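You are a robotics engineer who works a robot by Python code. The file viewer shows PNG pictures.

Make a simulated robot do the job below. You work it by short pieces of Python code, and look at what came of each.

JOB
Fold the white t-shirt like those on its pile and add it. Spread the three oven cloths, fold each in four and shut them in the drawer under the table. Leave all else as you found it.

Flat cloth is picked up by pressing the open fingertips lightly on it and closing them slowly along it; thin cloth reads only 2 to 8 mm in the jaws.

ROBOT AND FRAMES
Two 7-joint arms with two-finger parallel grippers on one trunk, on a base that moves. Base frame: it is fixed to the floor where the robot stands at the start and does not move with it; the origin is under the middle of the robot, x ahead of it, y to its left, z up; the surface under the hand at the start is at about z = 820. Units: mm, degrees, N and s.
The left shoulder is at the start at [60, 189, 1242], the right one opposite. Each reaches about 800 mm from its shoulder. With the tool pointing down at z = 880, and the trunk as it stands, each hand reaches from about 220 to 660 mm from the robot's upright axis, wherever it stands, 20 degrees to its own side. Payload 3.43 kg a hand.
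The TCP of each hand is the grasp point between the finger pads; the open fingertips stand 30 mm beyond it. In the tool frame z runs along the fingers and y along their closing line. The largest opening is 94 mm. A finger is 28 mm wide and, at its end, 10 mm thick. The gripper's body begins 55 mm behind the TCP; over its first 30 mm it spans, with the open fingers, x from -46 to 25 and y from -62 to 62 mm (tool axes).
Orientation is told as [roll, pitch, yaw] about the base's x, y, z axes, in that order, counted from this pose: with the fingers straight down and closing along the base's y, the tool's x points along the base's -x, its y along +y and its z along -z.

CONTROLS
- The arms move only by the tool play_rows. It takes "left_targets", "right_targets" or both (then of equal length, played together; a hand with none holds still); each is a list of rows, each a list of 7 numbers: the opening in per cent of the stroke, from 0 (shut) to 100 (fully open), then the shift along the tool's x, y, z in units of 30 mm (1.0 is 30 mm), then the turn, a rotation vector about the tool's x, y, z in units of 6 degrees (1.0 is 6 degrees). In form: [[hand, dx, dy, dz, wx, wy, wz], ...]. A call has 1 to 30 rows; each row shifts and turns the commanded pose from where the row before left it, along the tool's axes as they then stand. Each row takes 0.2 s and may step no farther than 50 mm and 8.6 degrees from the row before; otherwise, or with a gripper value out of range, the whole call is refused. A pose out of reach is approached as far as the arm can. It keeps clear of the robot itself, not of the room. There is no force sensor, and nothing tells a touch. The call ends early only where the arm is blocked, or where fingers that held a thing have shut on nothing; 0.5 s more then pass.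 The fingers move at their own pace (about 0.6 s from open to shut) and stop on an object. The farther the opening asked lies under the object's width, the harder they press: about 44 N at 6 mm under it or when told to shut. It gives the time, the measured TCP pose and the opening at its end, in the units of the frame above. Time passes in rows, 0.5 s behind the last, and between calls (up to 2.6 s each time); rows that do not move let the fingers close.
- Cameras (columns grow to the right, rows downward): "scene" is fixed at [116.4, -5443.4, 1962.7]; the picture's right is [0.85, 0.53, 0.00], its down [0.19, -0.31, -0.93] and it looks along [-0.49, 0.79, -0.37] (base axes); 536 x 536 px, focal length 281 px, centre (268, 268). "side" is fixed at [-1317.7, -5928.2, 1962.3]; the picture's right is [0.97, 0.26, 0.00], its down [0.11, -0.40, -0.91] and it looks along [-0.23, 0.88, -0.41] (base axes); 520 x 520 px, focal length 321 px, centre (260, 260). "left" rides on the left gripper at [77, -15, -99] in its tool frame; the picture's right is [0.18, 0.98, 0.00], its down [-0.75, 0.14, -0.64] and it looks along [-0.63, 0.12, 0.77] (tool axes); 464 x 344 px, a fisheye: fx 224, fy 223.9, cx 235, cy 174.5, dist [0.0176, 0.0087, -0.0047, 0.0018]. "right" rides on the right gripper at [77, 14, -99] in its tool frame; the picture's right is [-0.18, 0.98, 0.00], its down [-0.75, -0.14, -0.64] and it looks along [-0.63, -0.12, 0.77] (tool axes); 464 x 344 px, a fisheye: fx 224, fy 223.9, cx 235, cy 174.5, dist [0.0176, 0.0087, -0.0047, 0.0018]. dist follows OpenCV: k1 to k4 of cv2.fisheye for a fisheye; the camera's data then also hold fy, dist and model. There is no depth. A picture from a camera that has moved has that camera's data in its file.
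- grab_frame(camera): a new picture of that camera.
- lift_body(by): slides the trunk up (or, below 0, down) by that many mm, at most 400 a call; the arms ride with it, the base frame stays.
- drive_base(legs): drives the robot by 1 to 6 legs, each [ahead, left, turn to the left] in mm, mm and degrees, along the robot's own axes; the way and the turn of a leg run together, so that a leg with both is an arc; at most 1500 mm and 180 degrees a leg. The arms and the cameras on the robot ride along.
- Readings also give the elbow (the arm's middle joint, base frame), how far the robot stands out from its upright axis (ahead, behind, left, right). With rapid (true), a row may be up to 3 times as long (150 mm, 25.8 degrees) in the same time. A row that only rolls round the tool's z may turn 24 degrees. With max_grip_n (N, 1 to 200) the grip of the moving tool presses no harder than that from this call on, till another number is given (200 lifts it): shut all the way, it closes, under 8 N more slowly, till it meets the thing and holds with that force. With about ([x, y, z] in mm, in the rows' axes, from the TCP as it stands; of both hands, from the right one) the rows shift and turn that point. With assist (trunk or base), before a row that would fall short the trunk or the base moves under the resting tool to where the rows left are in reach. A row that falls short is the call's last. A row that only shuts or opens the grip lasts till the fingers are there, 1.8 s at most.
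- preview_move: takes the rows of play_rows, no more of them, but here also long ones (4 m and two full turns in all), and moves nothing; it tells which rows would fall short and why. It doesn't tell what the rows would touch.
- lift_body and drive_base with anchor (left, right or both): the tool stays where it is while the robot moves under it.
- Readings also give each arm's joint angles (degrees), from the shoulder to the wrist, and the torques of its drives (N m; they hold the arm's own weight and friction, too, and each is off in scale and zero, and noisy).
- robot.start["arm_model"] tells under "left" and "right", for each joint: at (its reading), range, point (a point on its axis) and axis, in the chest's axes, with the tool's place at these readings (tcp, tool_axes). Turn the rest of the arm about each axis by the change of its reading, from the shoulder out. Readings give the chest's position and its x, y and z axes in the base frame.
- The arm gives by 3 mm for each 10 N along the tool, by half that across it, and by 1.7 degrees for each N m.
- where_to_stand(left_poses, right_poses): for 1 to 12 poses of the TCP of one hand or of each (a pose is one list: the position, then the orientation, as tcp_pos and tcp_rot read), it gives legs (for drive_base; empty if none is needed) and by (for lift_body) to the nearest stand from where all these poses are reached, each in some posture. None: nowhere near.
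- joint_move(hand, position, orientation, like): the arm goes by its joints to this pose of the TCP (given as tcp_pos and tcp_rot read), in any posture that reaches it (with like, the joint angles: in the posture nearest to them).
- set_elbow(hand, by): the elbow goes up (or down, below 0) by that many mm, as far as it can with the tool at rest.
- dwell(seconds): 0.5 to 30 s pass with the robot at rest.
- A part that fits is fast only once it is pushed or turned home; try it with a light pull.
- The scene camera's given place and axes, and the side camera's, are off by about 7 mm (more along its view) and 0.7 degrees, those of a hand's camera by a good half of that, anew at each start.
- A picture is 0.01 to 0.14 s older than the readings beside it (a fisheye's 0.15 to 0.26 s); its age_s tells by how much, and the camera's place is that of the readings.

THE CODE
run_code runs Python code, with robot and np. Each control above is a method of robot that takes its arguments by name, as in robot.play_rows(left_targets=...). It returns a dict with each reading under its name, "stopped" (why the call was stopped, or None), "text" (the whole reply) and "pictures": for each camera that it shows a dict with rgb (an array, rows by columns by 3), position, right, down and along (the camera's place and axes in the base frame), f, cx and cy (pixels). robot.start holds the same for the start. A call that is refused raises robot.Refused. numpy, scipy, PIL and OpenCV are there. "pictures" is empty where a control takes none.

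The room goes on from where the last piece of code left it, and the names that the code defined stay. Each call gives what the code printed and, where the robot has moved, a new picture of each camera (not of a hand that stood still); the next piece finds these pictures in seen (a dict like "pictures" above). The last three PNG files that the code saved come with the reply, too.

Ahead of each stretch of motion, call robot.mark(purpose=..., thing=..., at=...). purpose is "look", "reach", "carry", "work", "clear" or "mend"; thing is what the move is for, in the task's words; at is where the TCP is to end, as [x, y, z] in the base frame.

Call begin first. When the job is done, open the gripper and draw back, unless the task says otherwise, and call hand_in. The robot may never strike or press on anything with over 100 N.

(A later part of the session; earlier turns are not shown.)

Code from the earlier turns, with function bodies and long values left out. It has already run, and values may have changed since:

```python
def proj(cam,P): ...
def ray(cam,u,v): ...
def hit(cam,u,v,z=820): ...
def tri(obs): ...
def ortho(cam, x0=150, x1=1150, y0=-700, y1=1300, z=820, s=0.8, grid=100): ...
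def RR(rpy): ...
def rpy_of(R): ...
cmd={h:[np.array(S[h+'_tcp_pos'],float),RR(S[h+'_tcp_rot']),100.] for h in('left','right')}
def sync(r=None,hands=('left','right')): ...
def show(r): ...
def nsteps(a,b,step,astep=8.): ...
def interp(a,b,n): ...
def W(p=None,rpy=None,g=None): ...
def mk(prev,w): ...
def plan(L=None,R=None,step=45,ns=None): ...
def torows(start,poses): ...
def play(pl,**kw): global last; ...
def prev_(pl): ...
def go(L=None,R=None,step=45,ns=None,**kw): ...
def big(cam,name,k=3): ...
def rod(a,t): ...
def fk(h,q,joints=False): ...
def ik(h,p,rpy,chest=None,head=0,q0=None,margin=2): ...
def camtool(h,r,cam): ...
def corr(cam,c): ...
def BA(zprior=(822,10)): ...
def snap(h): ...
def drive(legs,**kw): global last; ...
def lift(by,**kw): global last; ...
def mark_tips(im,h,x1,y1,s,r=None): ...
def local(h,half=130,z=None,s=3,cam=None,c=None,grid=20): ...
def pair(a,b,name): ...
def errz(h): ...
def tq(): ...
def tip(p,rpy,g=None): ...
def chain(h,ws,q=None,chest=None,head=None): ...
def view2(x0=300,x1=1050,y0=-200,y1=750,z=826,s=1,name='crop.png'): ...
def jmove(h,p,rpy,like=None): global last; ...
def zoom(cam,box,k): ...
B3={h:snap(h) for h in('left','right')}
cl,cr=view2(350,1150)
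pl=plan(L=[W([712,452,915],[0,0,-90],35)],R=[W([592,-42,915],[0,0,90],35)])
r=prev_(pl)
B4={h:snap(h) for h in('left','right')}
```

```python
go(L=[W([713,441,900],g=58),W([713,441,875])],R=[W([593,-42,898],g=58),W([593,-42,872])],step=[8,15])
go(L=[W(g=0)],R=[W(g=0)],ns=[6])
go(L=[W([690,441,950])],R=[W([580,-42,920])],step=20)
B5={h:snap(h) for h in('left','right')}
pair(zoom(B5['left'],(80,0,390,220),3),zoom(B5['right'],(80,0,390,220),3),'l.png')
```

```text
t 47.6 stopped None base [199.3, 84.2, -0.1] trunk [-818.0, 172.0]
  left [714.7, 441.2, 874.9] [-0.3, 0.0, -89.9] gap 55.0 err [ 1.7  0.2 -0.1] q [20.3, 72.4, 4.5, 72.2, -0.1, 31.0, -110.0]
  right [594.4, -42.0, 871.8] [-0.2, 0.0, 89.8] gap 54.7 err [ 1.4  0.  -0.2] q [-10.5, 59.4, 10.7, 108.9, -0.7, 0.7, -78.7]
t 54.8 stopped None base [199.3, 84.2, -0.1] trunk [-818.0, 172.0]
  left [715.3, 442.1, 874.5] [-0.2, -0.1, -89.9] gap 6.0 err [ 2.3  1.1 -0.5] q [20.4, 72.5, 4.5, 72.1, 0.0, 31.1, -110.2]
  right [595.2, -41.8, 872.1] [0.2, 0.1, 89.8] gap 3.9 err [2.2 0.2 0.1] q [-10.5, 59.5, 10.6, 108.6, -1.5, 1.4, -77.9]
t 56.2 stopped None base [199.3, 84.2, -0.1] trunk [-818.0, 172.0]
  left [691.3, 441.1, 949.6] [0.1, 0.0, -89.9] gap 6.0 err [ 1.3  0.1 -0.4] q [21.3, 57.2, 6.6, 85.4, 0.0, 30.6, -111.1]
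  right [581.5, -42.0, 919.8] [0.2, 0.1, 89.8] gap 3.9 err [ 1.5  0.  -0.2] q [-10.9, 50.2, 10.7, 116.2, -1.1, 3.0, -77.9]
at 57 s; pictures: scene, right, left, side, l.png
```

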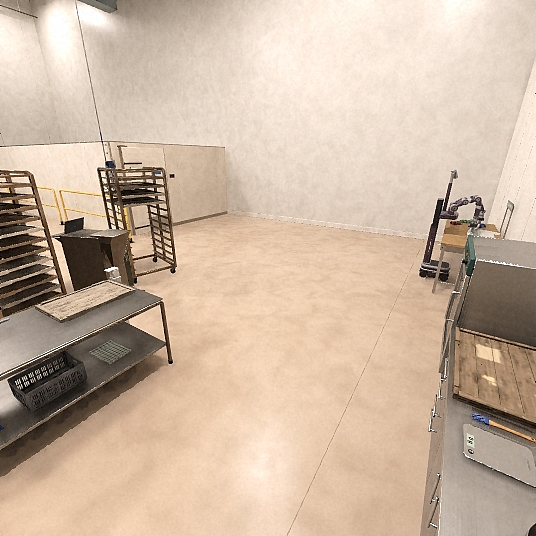

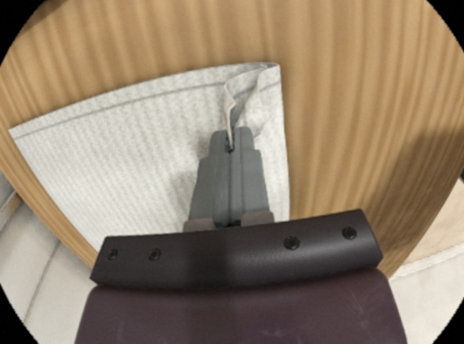

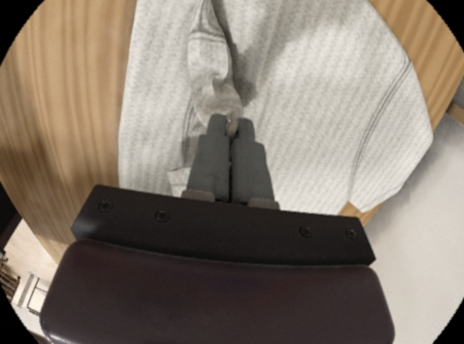

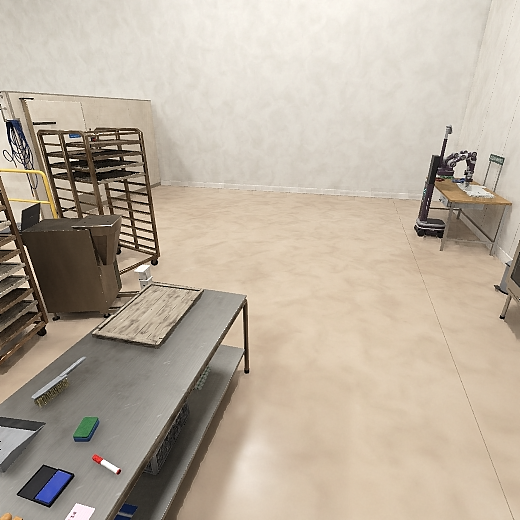

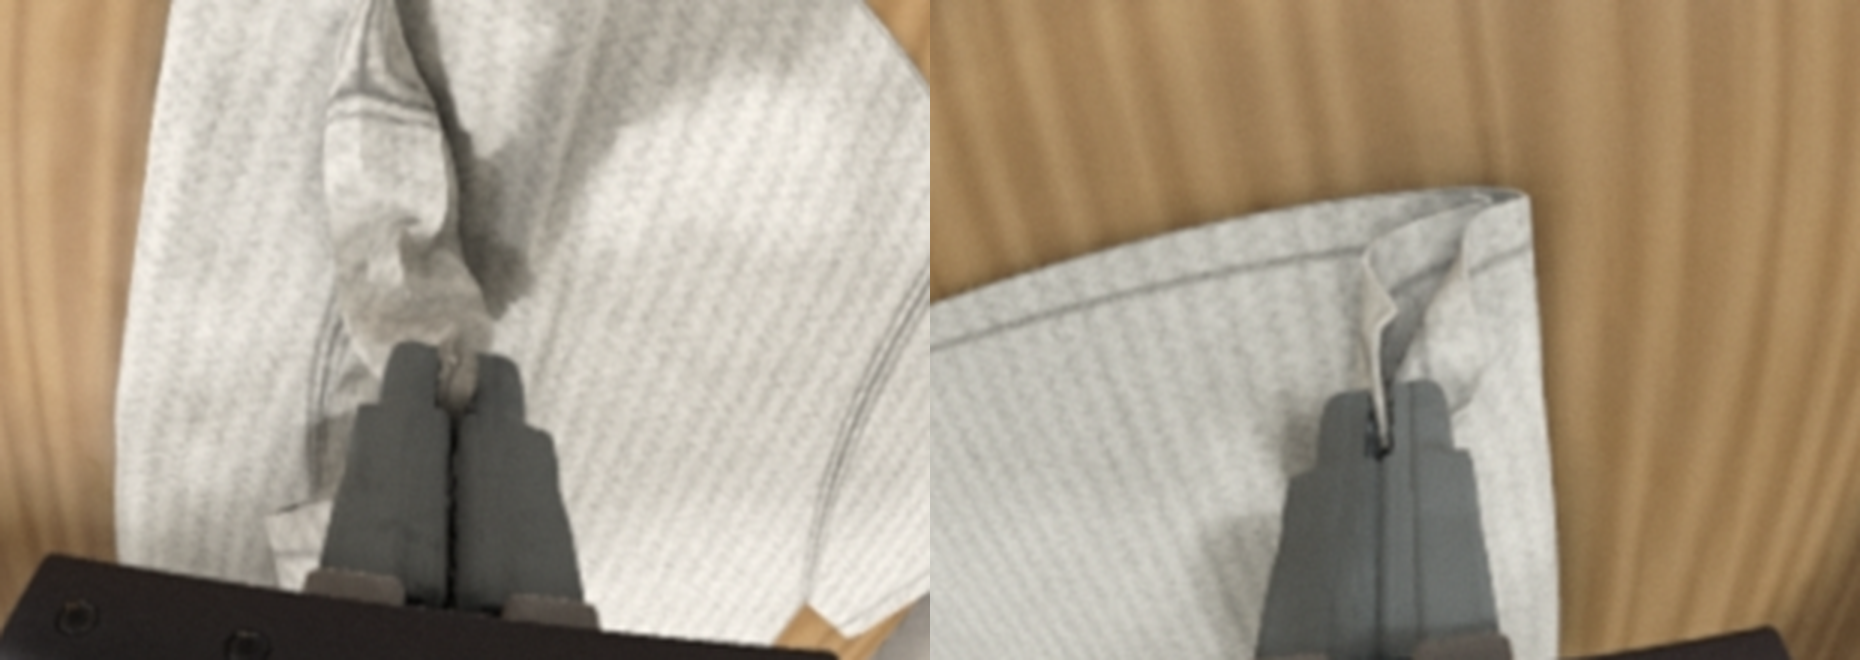

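```python
YL=[0,0,-90];YR=[0,0,90]
L=[tip([620,441,1005],YL),tip([560,442,1015],YL),tip([330,443,862],YL)]
R=[tip([555,-45,912],YR),tip([525,-47,912],YR),tip([437,-52,852],YR)]
pl=plan(L=L,R=R,step=32);r=prev_(pl)
if 'every row' in r['text']:
    r=play(pl)
    if not r['stopped']: drive([[-95,0,0]])
cl,cr=view2(150,1050)
pair(zoom(cl,(0,0,464,260),2),zoom(cr,(0,0,464,260),2),'l.png')
```

```text
15 rows: every row is in reach
t 60.7 stopped None base [199.3, 84.2, -0.1] trunk [-818.0, 172.0]
  left [330.8, 443.7, 891.2] [-0.1, -0.2, -90.0] gap 6.0 err [ 0.8  0.7 -0.8] q [67.7, 45.1, 34.0, 127.9, 0.0, -27.0, -157.6]
  right [438.7, -52.2, 881.9] [0.2, 0.0, 89.8] gap 3.9 err [ 1.7 -0.2 -0.1] q [-15.8, 52.2, 26.7, 130.6, -0.1, -29.4, -73.9]
t 62.4 stopped None base [104.1, 80.0, 0.1] trunk [-818.0, 172.0]
  left [236.9, 444.5, 891.3] [-0.1, -0.2, -89.8] gap 6.0 err [0. 0. 0.] q [67.8, 45.1, 34.0, 127.9, 0.0, -26.8, -157.7]
  right [345.7, -52.0, 881.8] [0.2, 0.0, 89.9] gap 3.9 err [0. 0. 0.] q [-15.8, 52.2, 26.7, 130.6, -0.1, -29.4, -73.9]
at 63 s; pictures: scene, right, left, side, crop.png, l.png
```

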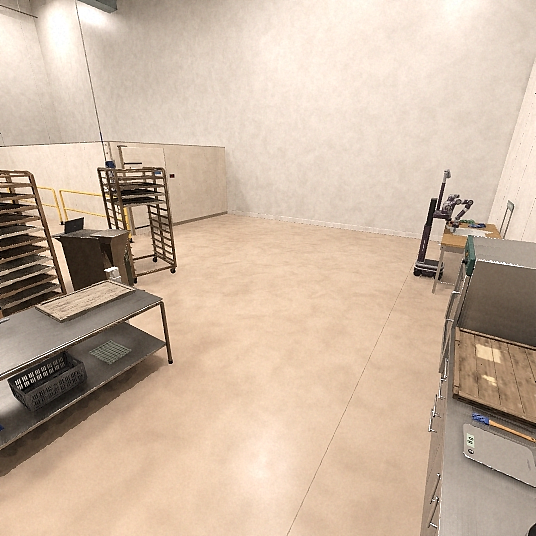

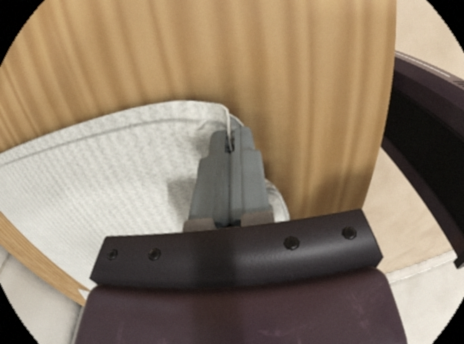

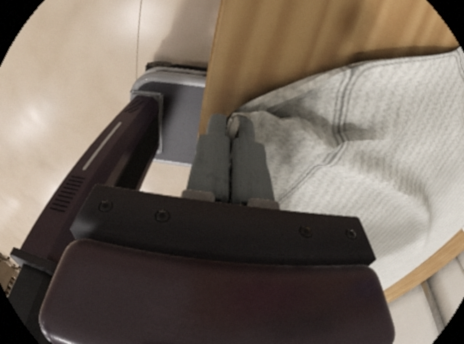

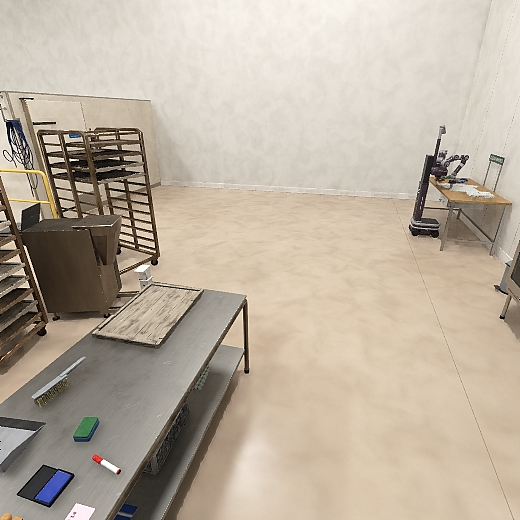

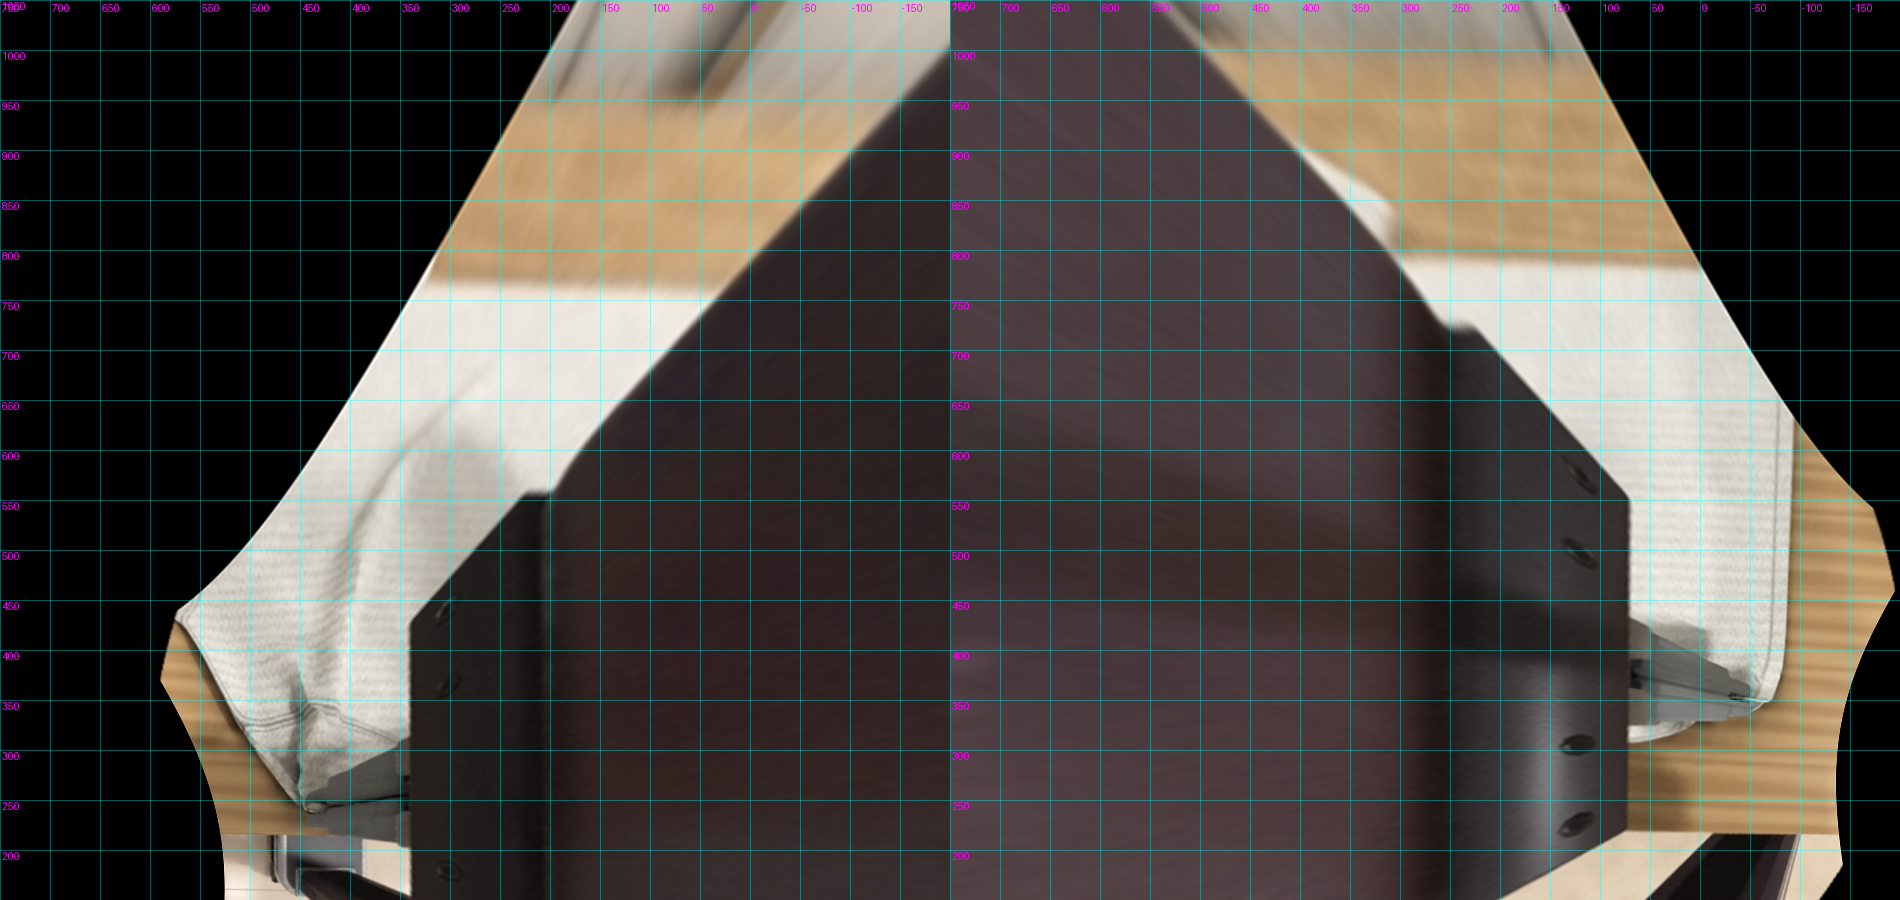

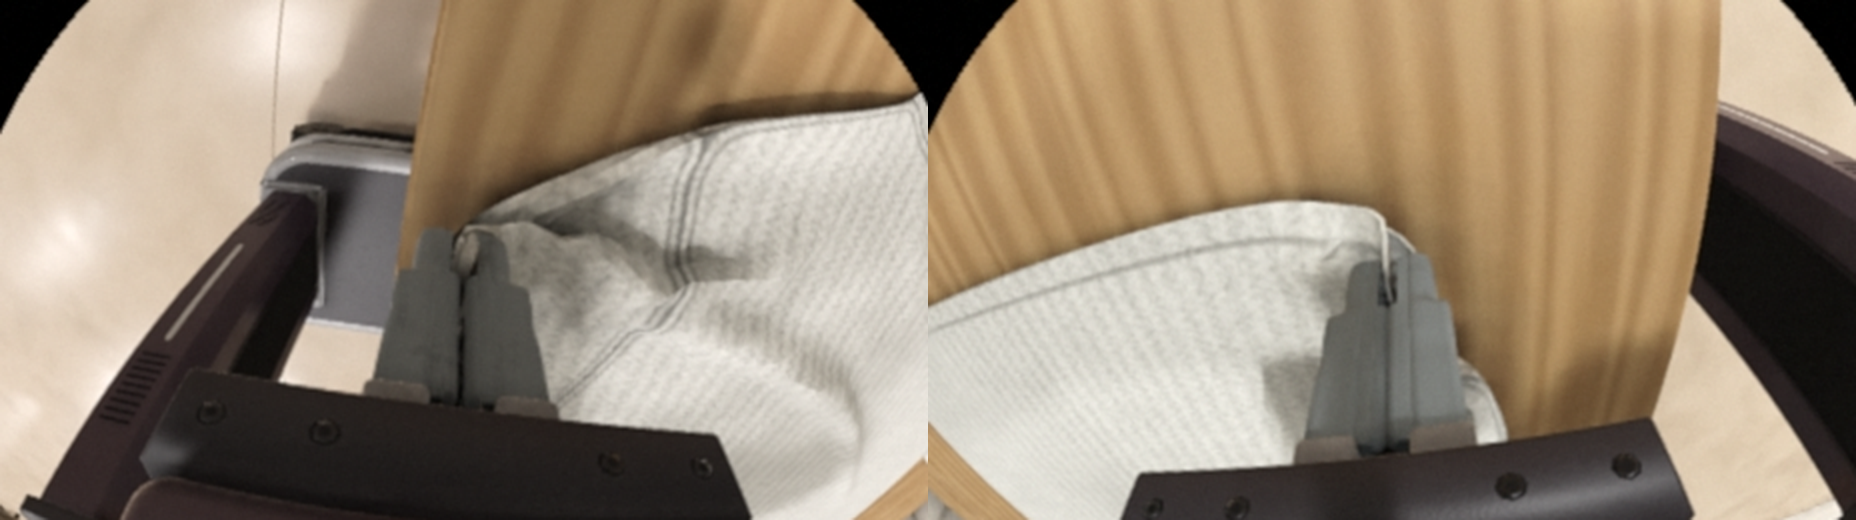

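```python
drive([[-62,0,0]])
def jig(p,k=0.3): return np.array(p,float)+[0,0,k]
pL,pR=cmd['left'][0].copy(),cmd['right'][0].copy()
go(L=[W([pL[0]-3,pL[1]+4,860]),W([pL[0]-6,pL[1]+4,858],g=70)],R=[W([pR[0]+3,pR[1]-3,858]),W([pR[0]-8,pR[1]-3,856],g=65)],step=15,ns=[0,5])
robot.mark(purpose='clear',thing='white t-shirt',at=[330,400,1150])
pl=plan(L=[W([pL[0],pL[1],930]),W([330,400,1150],[0,-3,-10],35)],R=[W([pR[0]-5,pR[1],930]),W([340,-70,1080],[0,0,10],35)],step=[35,45]);r=prev_(pl)
if 'every row' in r['text']: play(pl)
cl,cr=view2(150,1050);big(cl,'l.png')
```

```text
t 64.0 stopped None base [49.7, 85.4, 0.4] trunk [-818.0, 172.0]
  left [175.4, 444.5, 891.6] [0.1, -0.2, -89.7] gap 6.0 err [0. 0. 0.] q [67.9, 45.1, 34.0, 127.9, -0.1, -26.9, -157.7]
  right [284.6, -51.5, 882.4] [0.0, 0.0, 90.0] gap 3.9 err [0. 0. 0.] q [-15.8, 52.2, 26.7, 130.6, -0.1, -29.4, -73.9]
t 66.8 stopped None base [49.8, 85.4, 0.4] trunk [-818.0, 172.0]
  left [170.6, 448.0, 858.0] [-0.2, -0.2, -89.7] gap 65.8 err [ 1.2 -0.5  0. ] q [70.0, 51.6, 35.7, 121.6, 0.2, -28.8, -160.0]
  right [278.6, -54.5, 855.7] [0.1, 0.1, 90.0] gap 60.9 err [ 2.   0.  -0.3] q [-15.7, 57.4, 29.1, 126.5, 0.0, -33.0, -74.1]
13 rows: left hand would fall short: row 10, 11, 13 (row 10: joint 4, 5 at its end (1 is at the shoulder); short by 20.0 mm and 5.0 degrees; another posture of the arm reaches the last pose; with assist the robot looks for a place from which the rows are in reach)
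at 67 s; pictures: scene, right, left, side, crop.png, l.png
```

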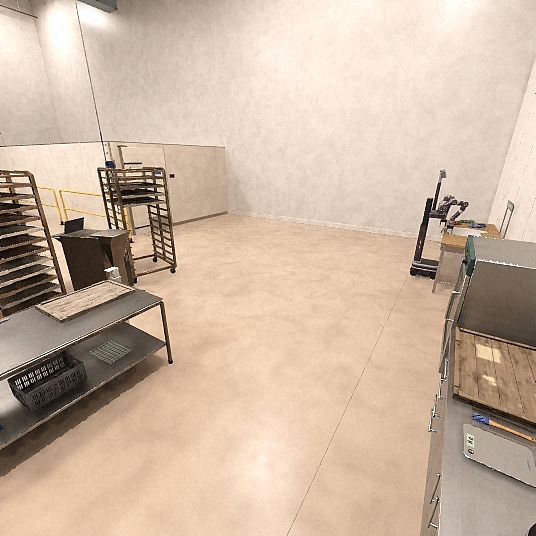

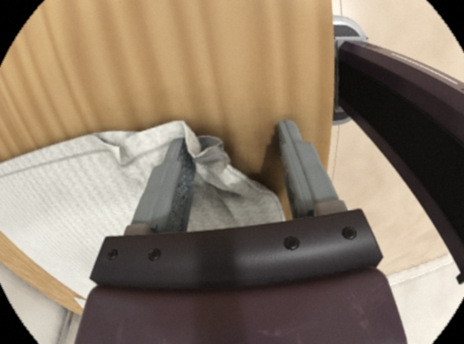

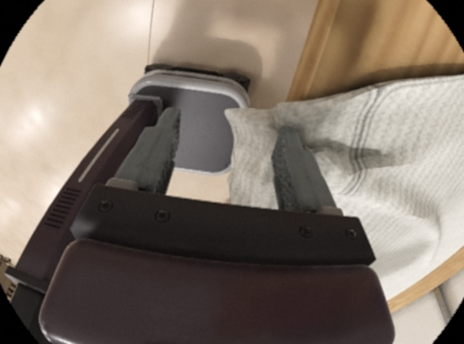

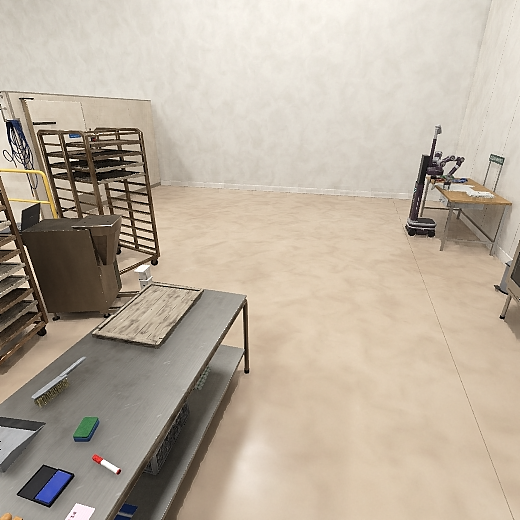

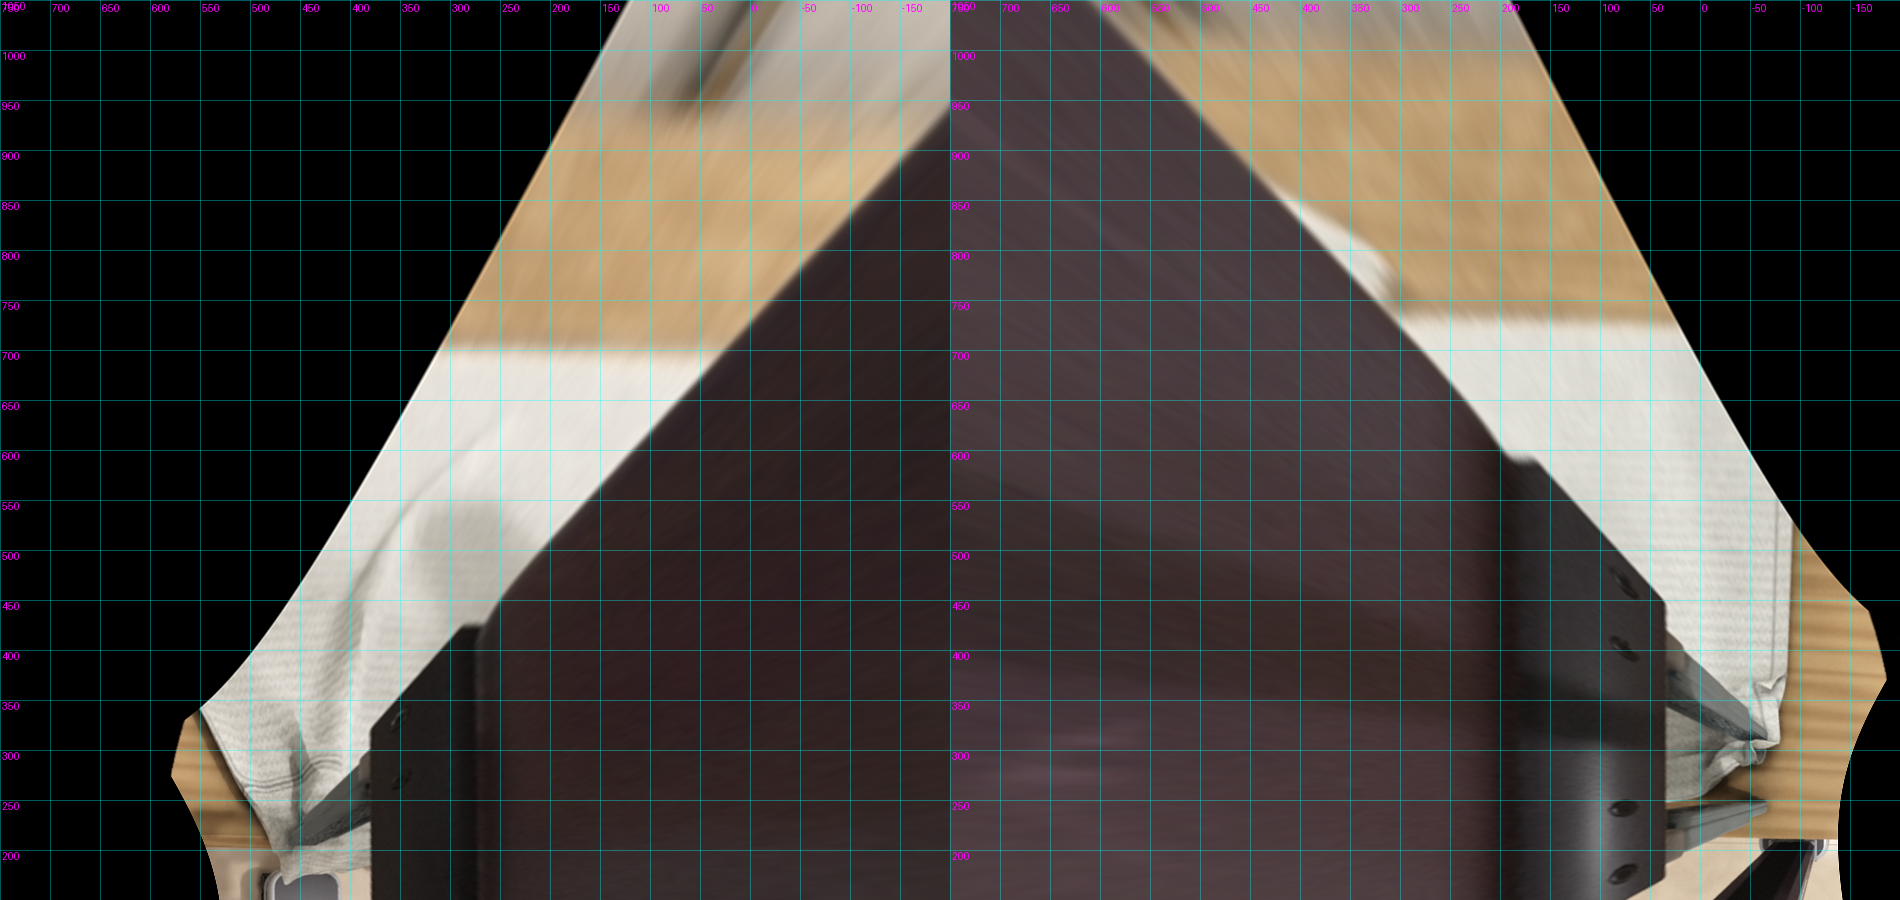

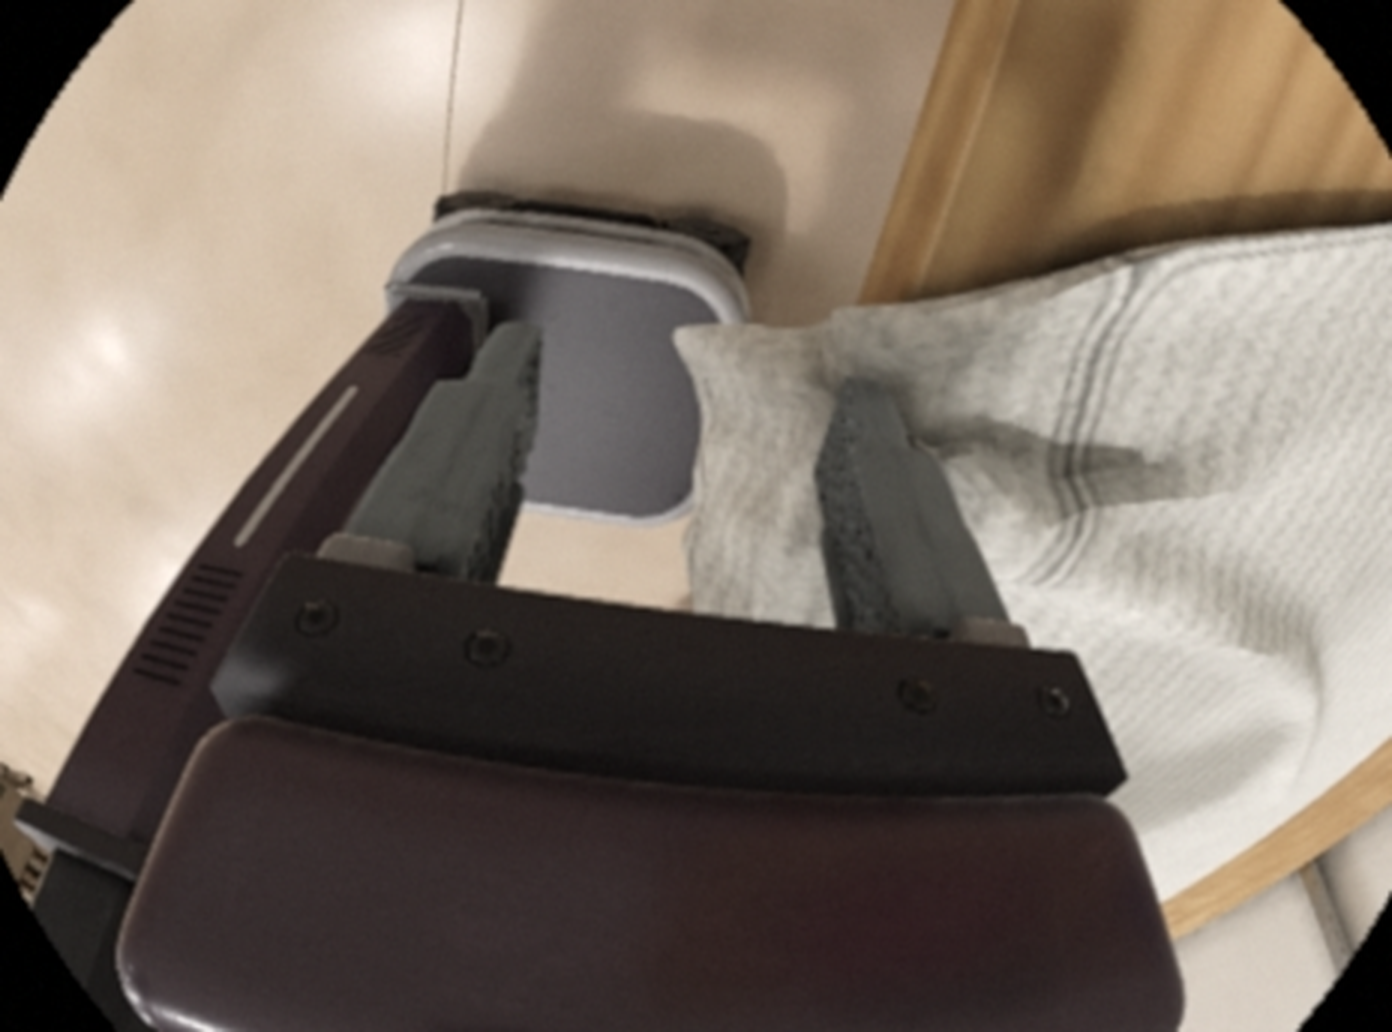

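```python
pl=plan(L=[W([pL[0],pL[1],930]),W([290,420,1130],[0,0,-10],35)],R=[W([pR[0]-5,pR[1],930]),W([300,-60,1000],[0,0,10],35)],step=[35,45]);r=prev_(pl)
if 'every row' in r['text']: play(pl)
cl,cr=view2(150,1050);big(cl,'l.png');big(cr,'r.png')
```

```text
13 rows: right hand would fall short: row 8, 9, 10, 11, 12, 13 (row 8: the arm would meet the robot's body; short by 7.0 mm and 8.0 degrees; the last pose is in reach with the trunk moved by -50.0 mm; with assist the robot looks for a place from which the rows are in reach)
at 67 s; pictures: scene, side, crop.png, l.png, r.png
```

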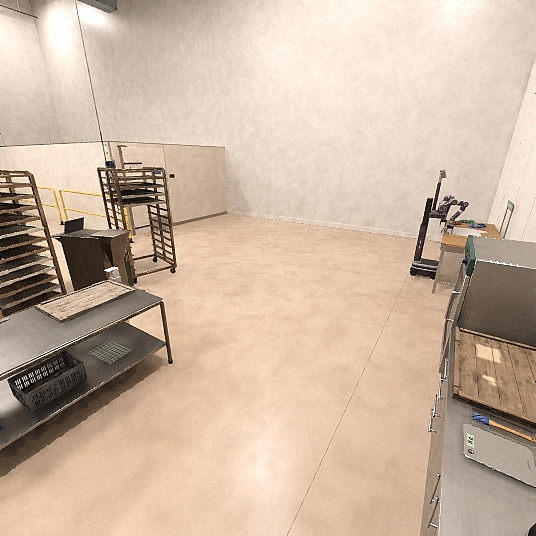

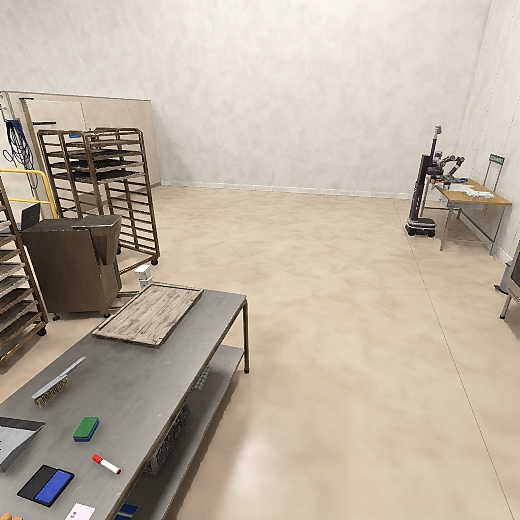

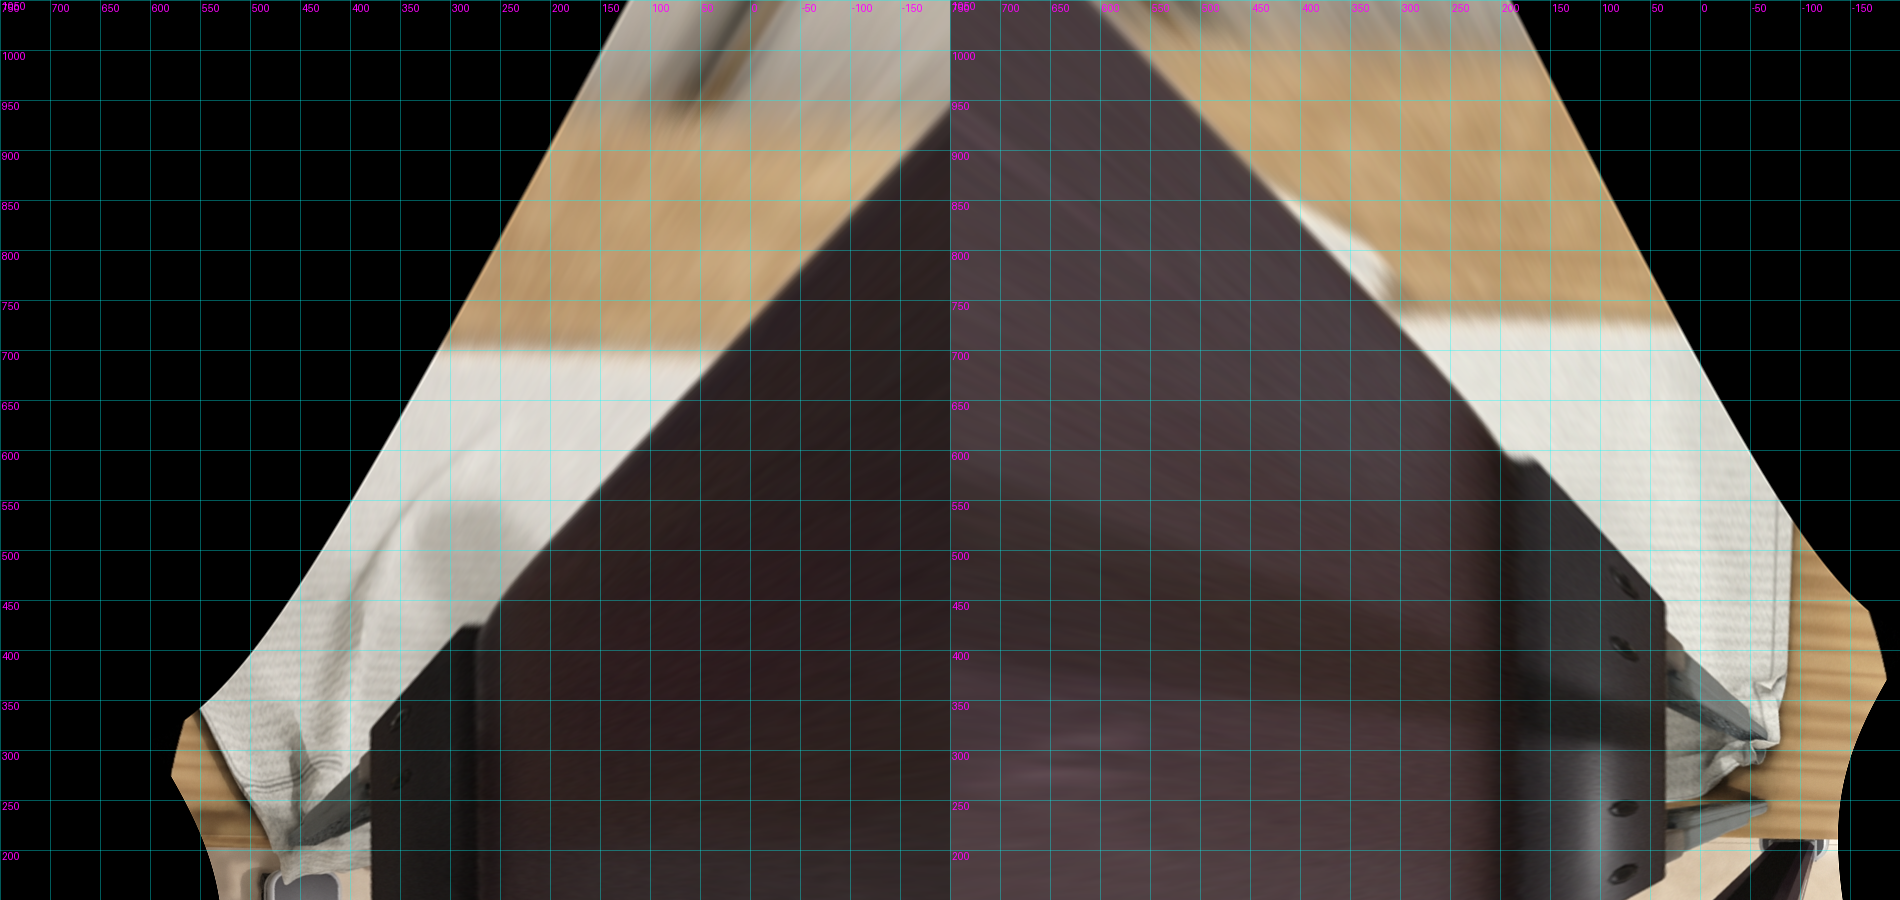

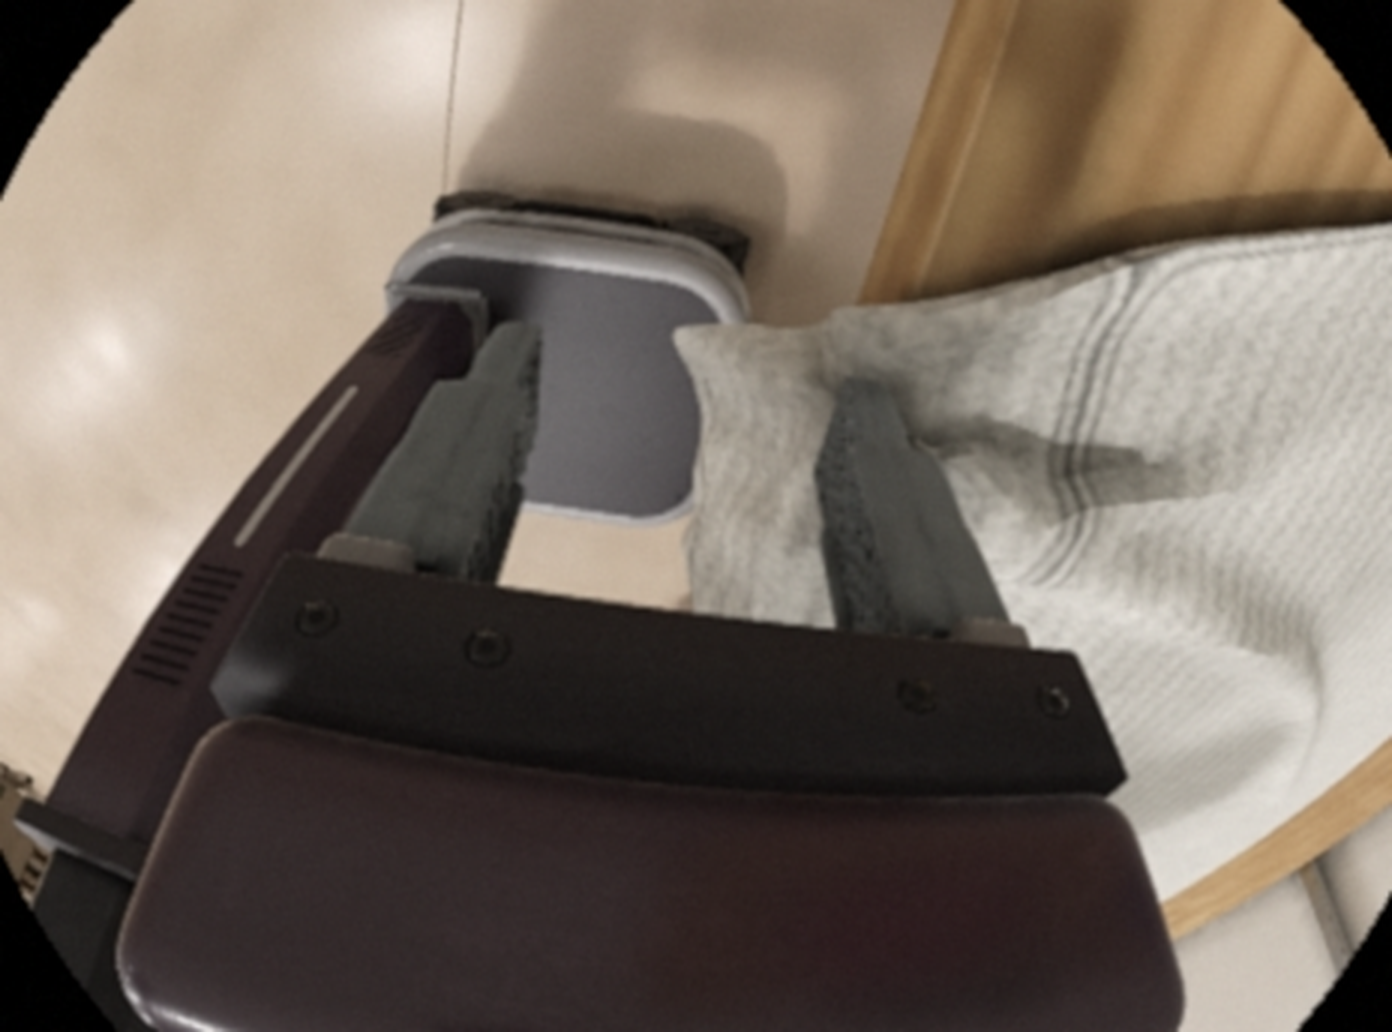

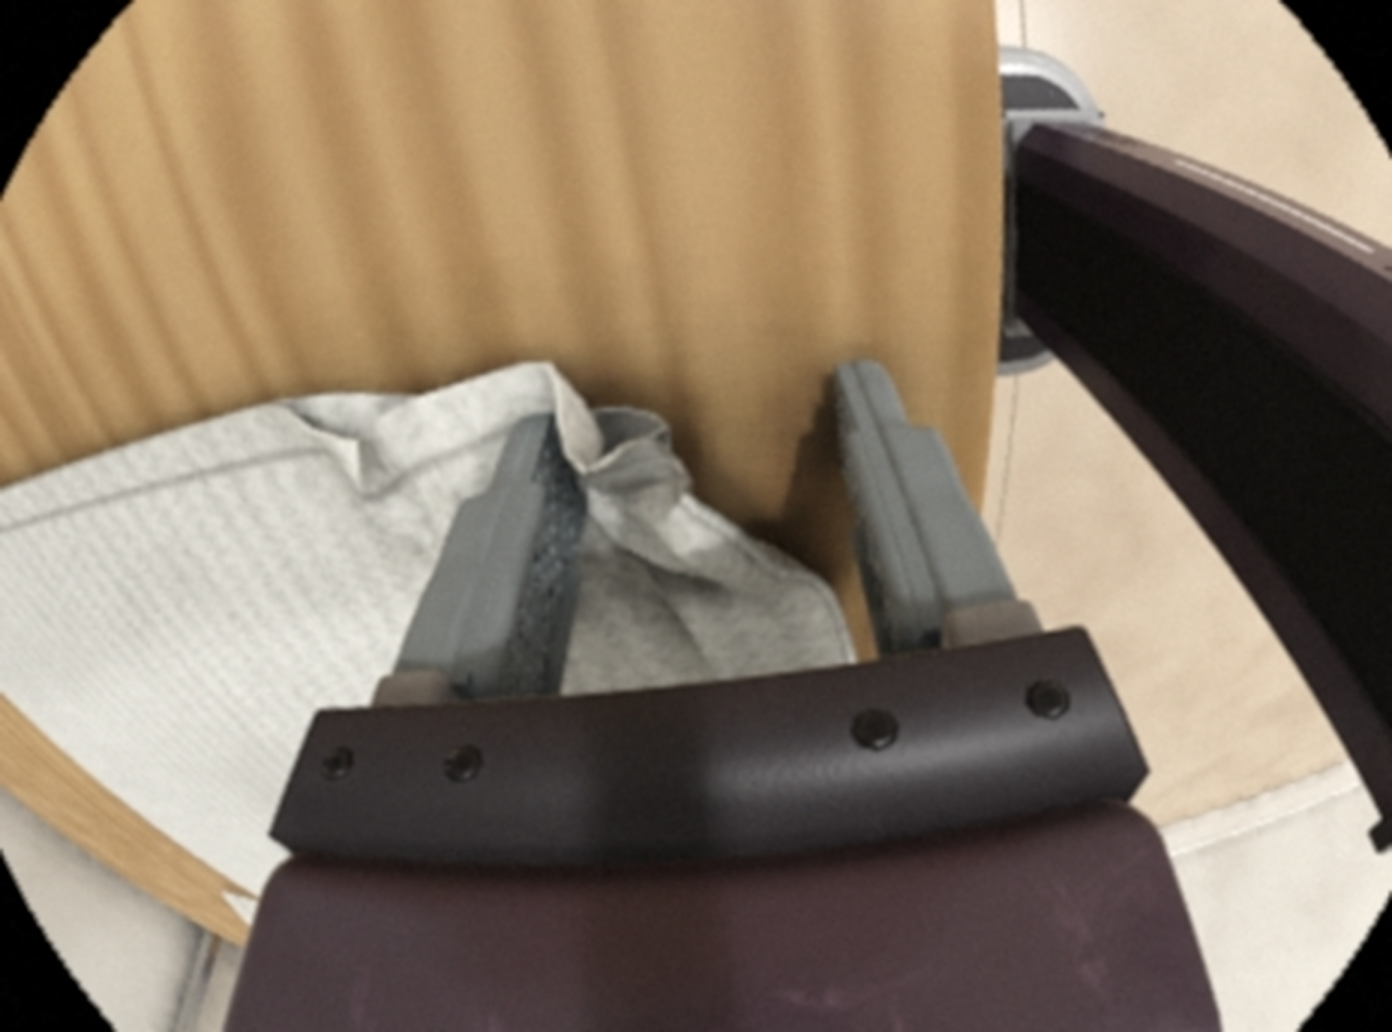

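```python
pl=plan(L=[W([pL[0],pL[1],930]),W([300,420,1130],[0,0,-10],35)],R=[W([pR[0]-5,pR[1],920]),W([350,-70,1020],[0,0,60],35)],step=[35,45]);r=prev_(pl)
if 'every row' in r['text']:
    play(pl)
    cl,cr=view2(150,1050);big(cl,'l.png');big(cr,'r.png')
```

```text
13 rows: every row is in reach
t 70.4 stopped None base [49.8, 85.4, 0.4] trunk [-818.0, 172.0]
  left [301.7, 418.1, 1129.9] [0.1, -0.2, -10.0] gap 32.9 err [ 1.7 -1.9 -0.1] q [36.6, -2.7, 18.2, 132.9, 0.1, 31.4, -46.8]
  right [352.1, -71.0, 1019.7] [0.1, 0.0, 60.0] gap 32.9 err [ 2.1 -1.  -0.3] q [-7.3, 24.2, 14.6, 137.2, 0.7, 4.1, -53.2]
at 70 s; pictures: scene, right, left, side, crop.png, l.png, r.png
```

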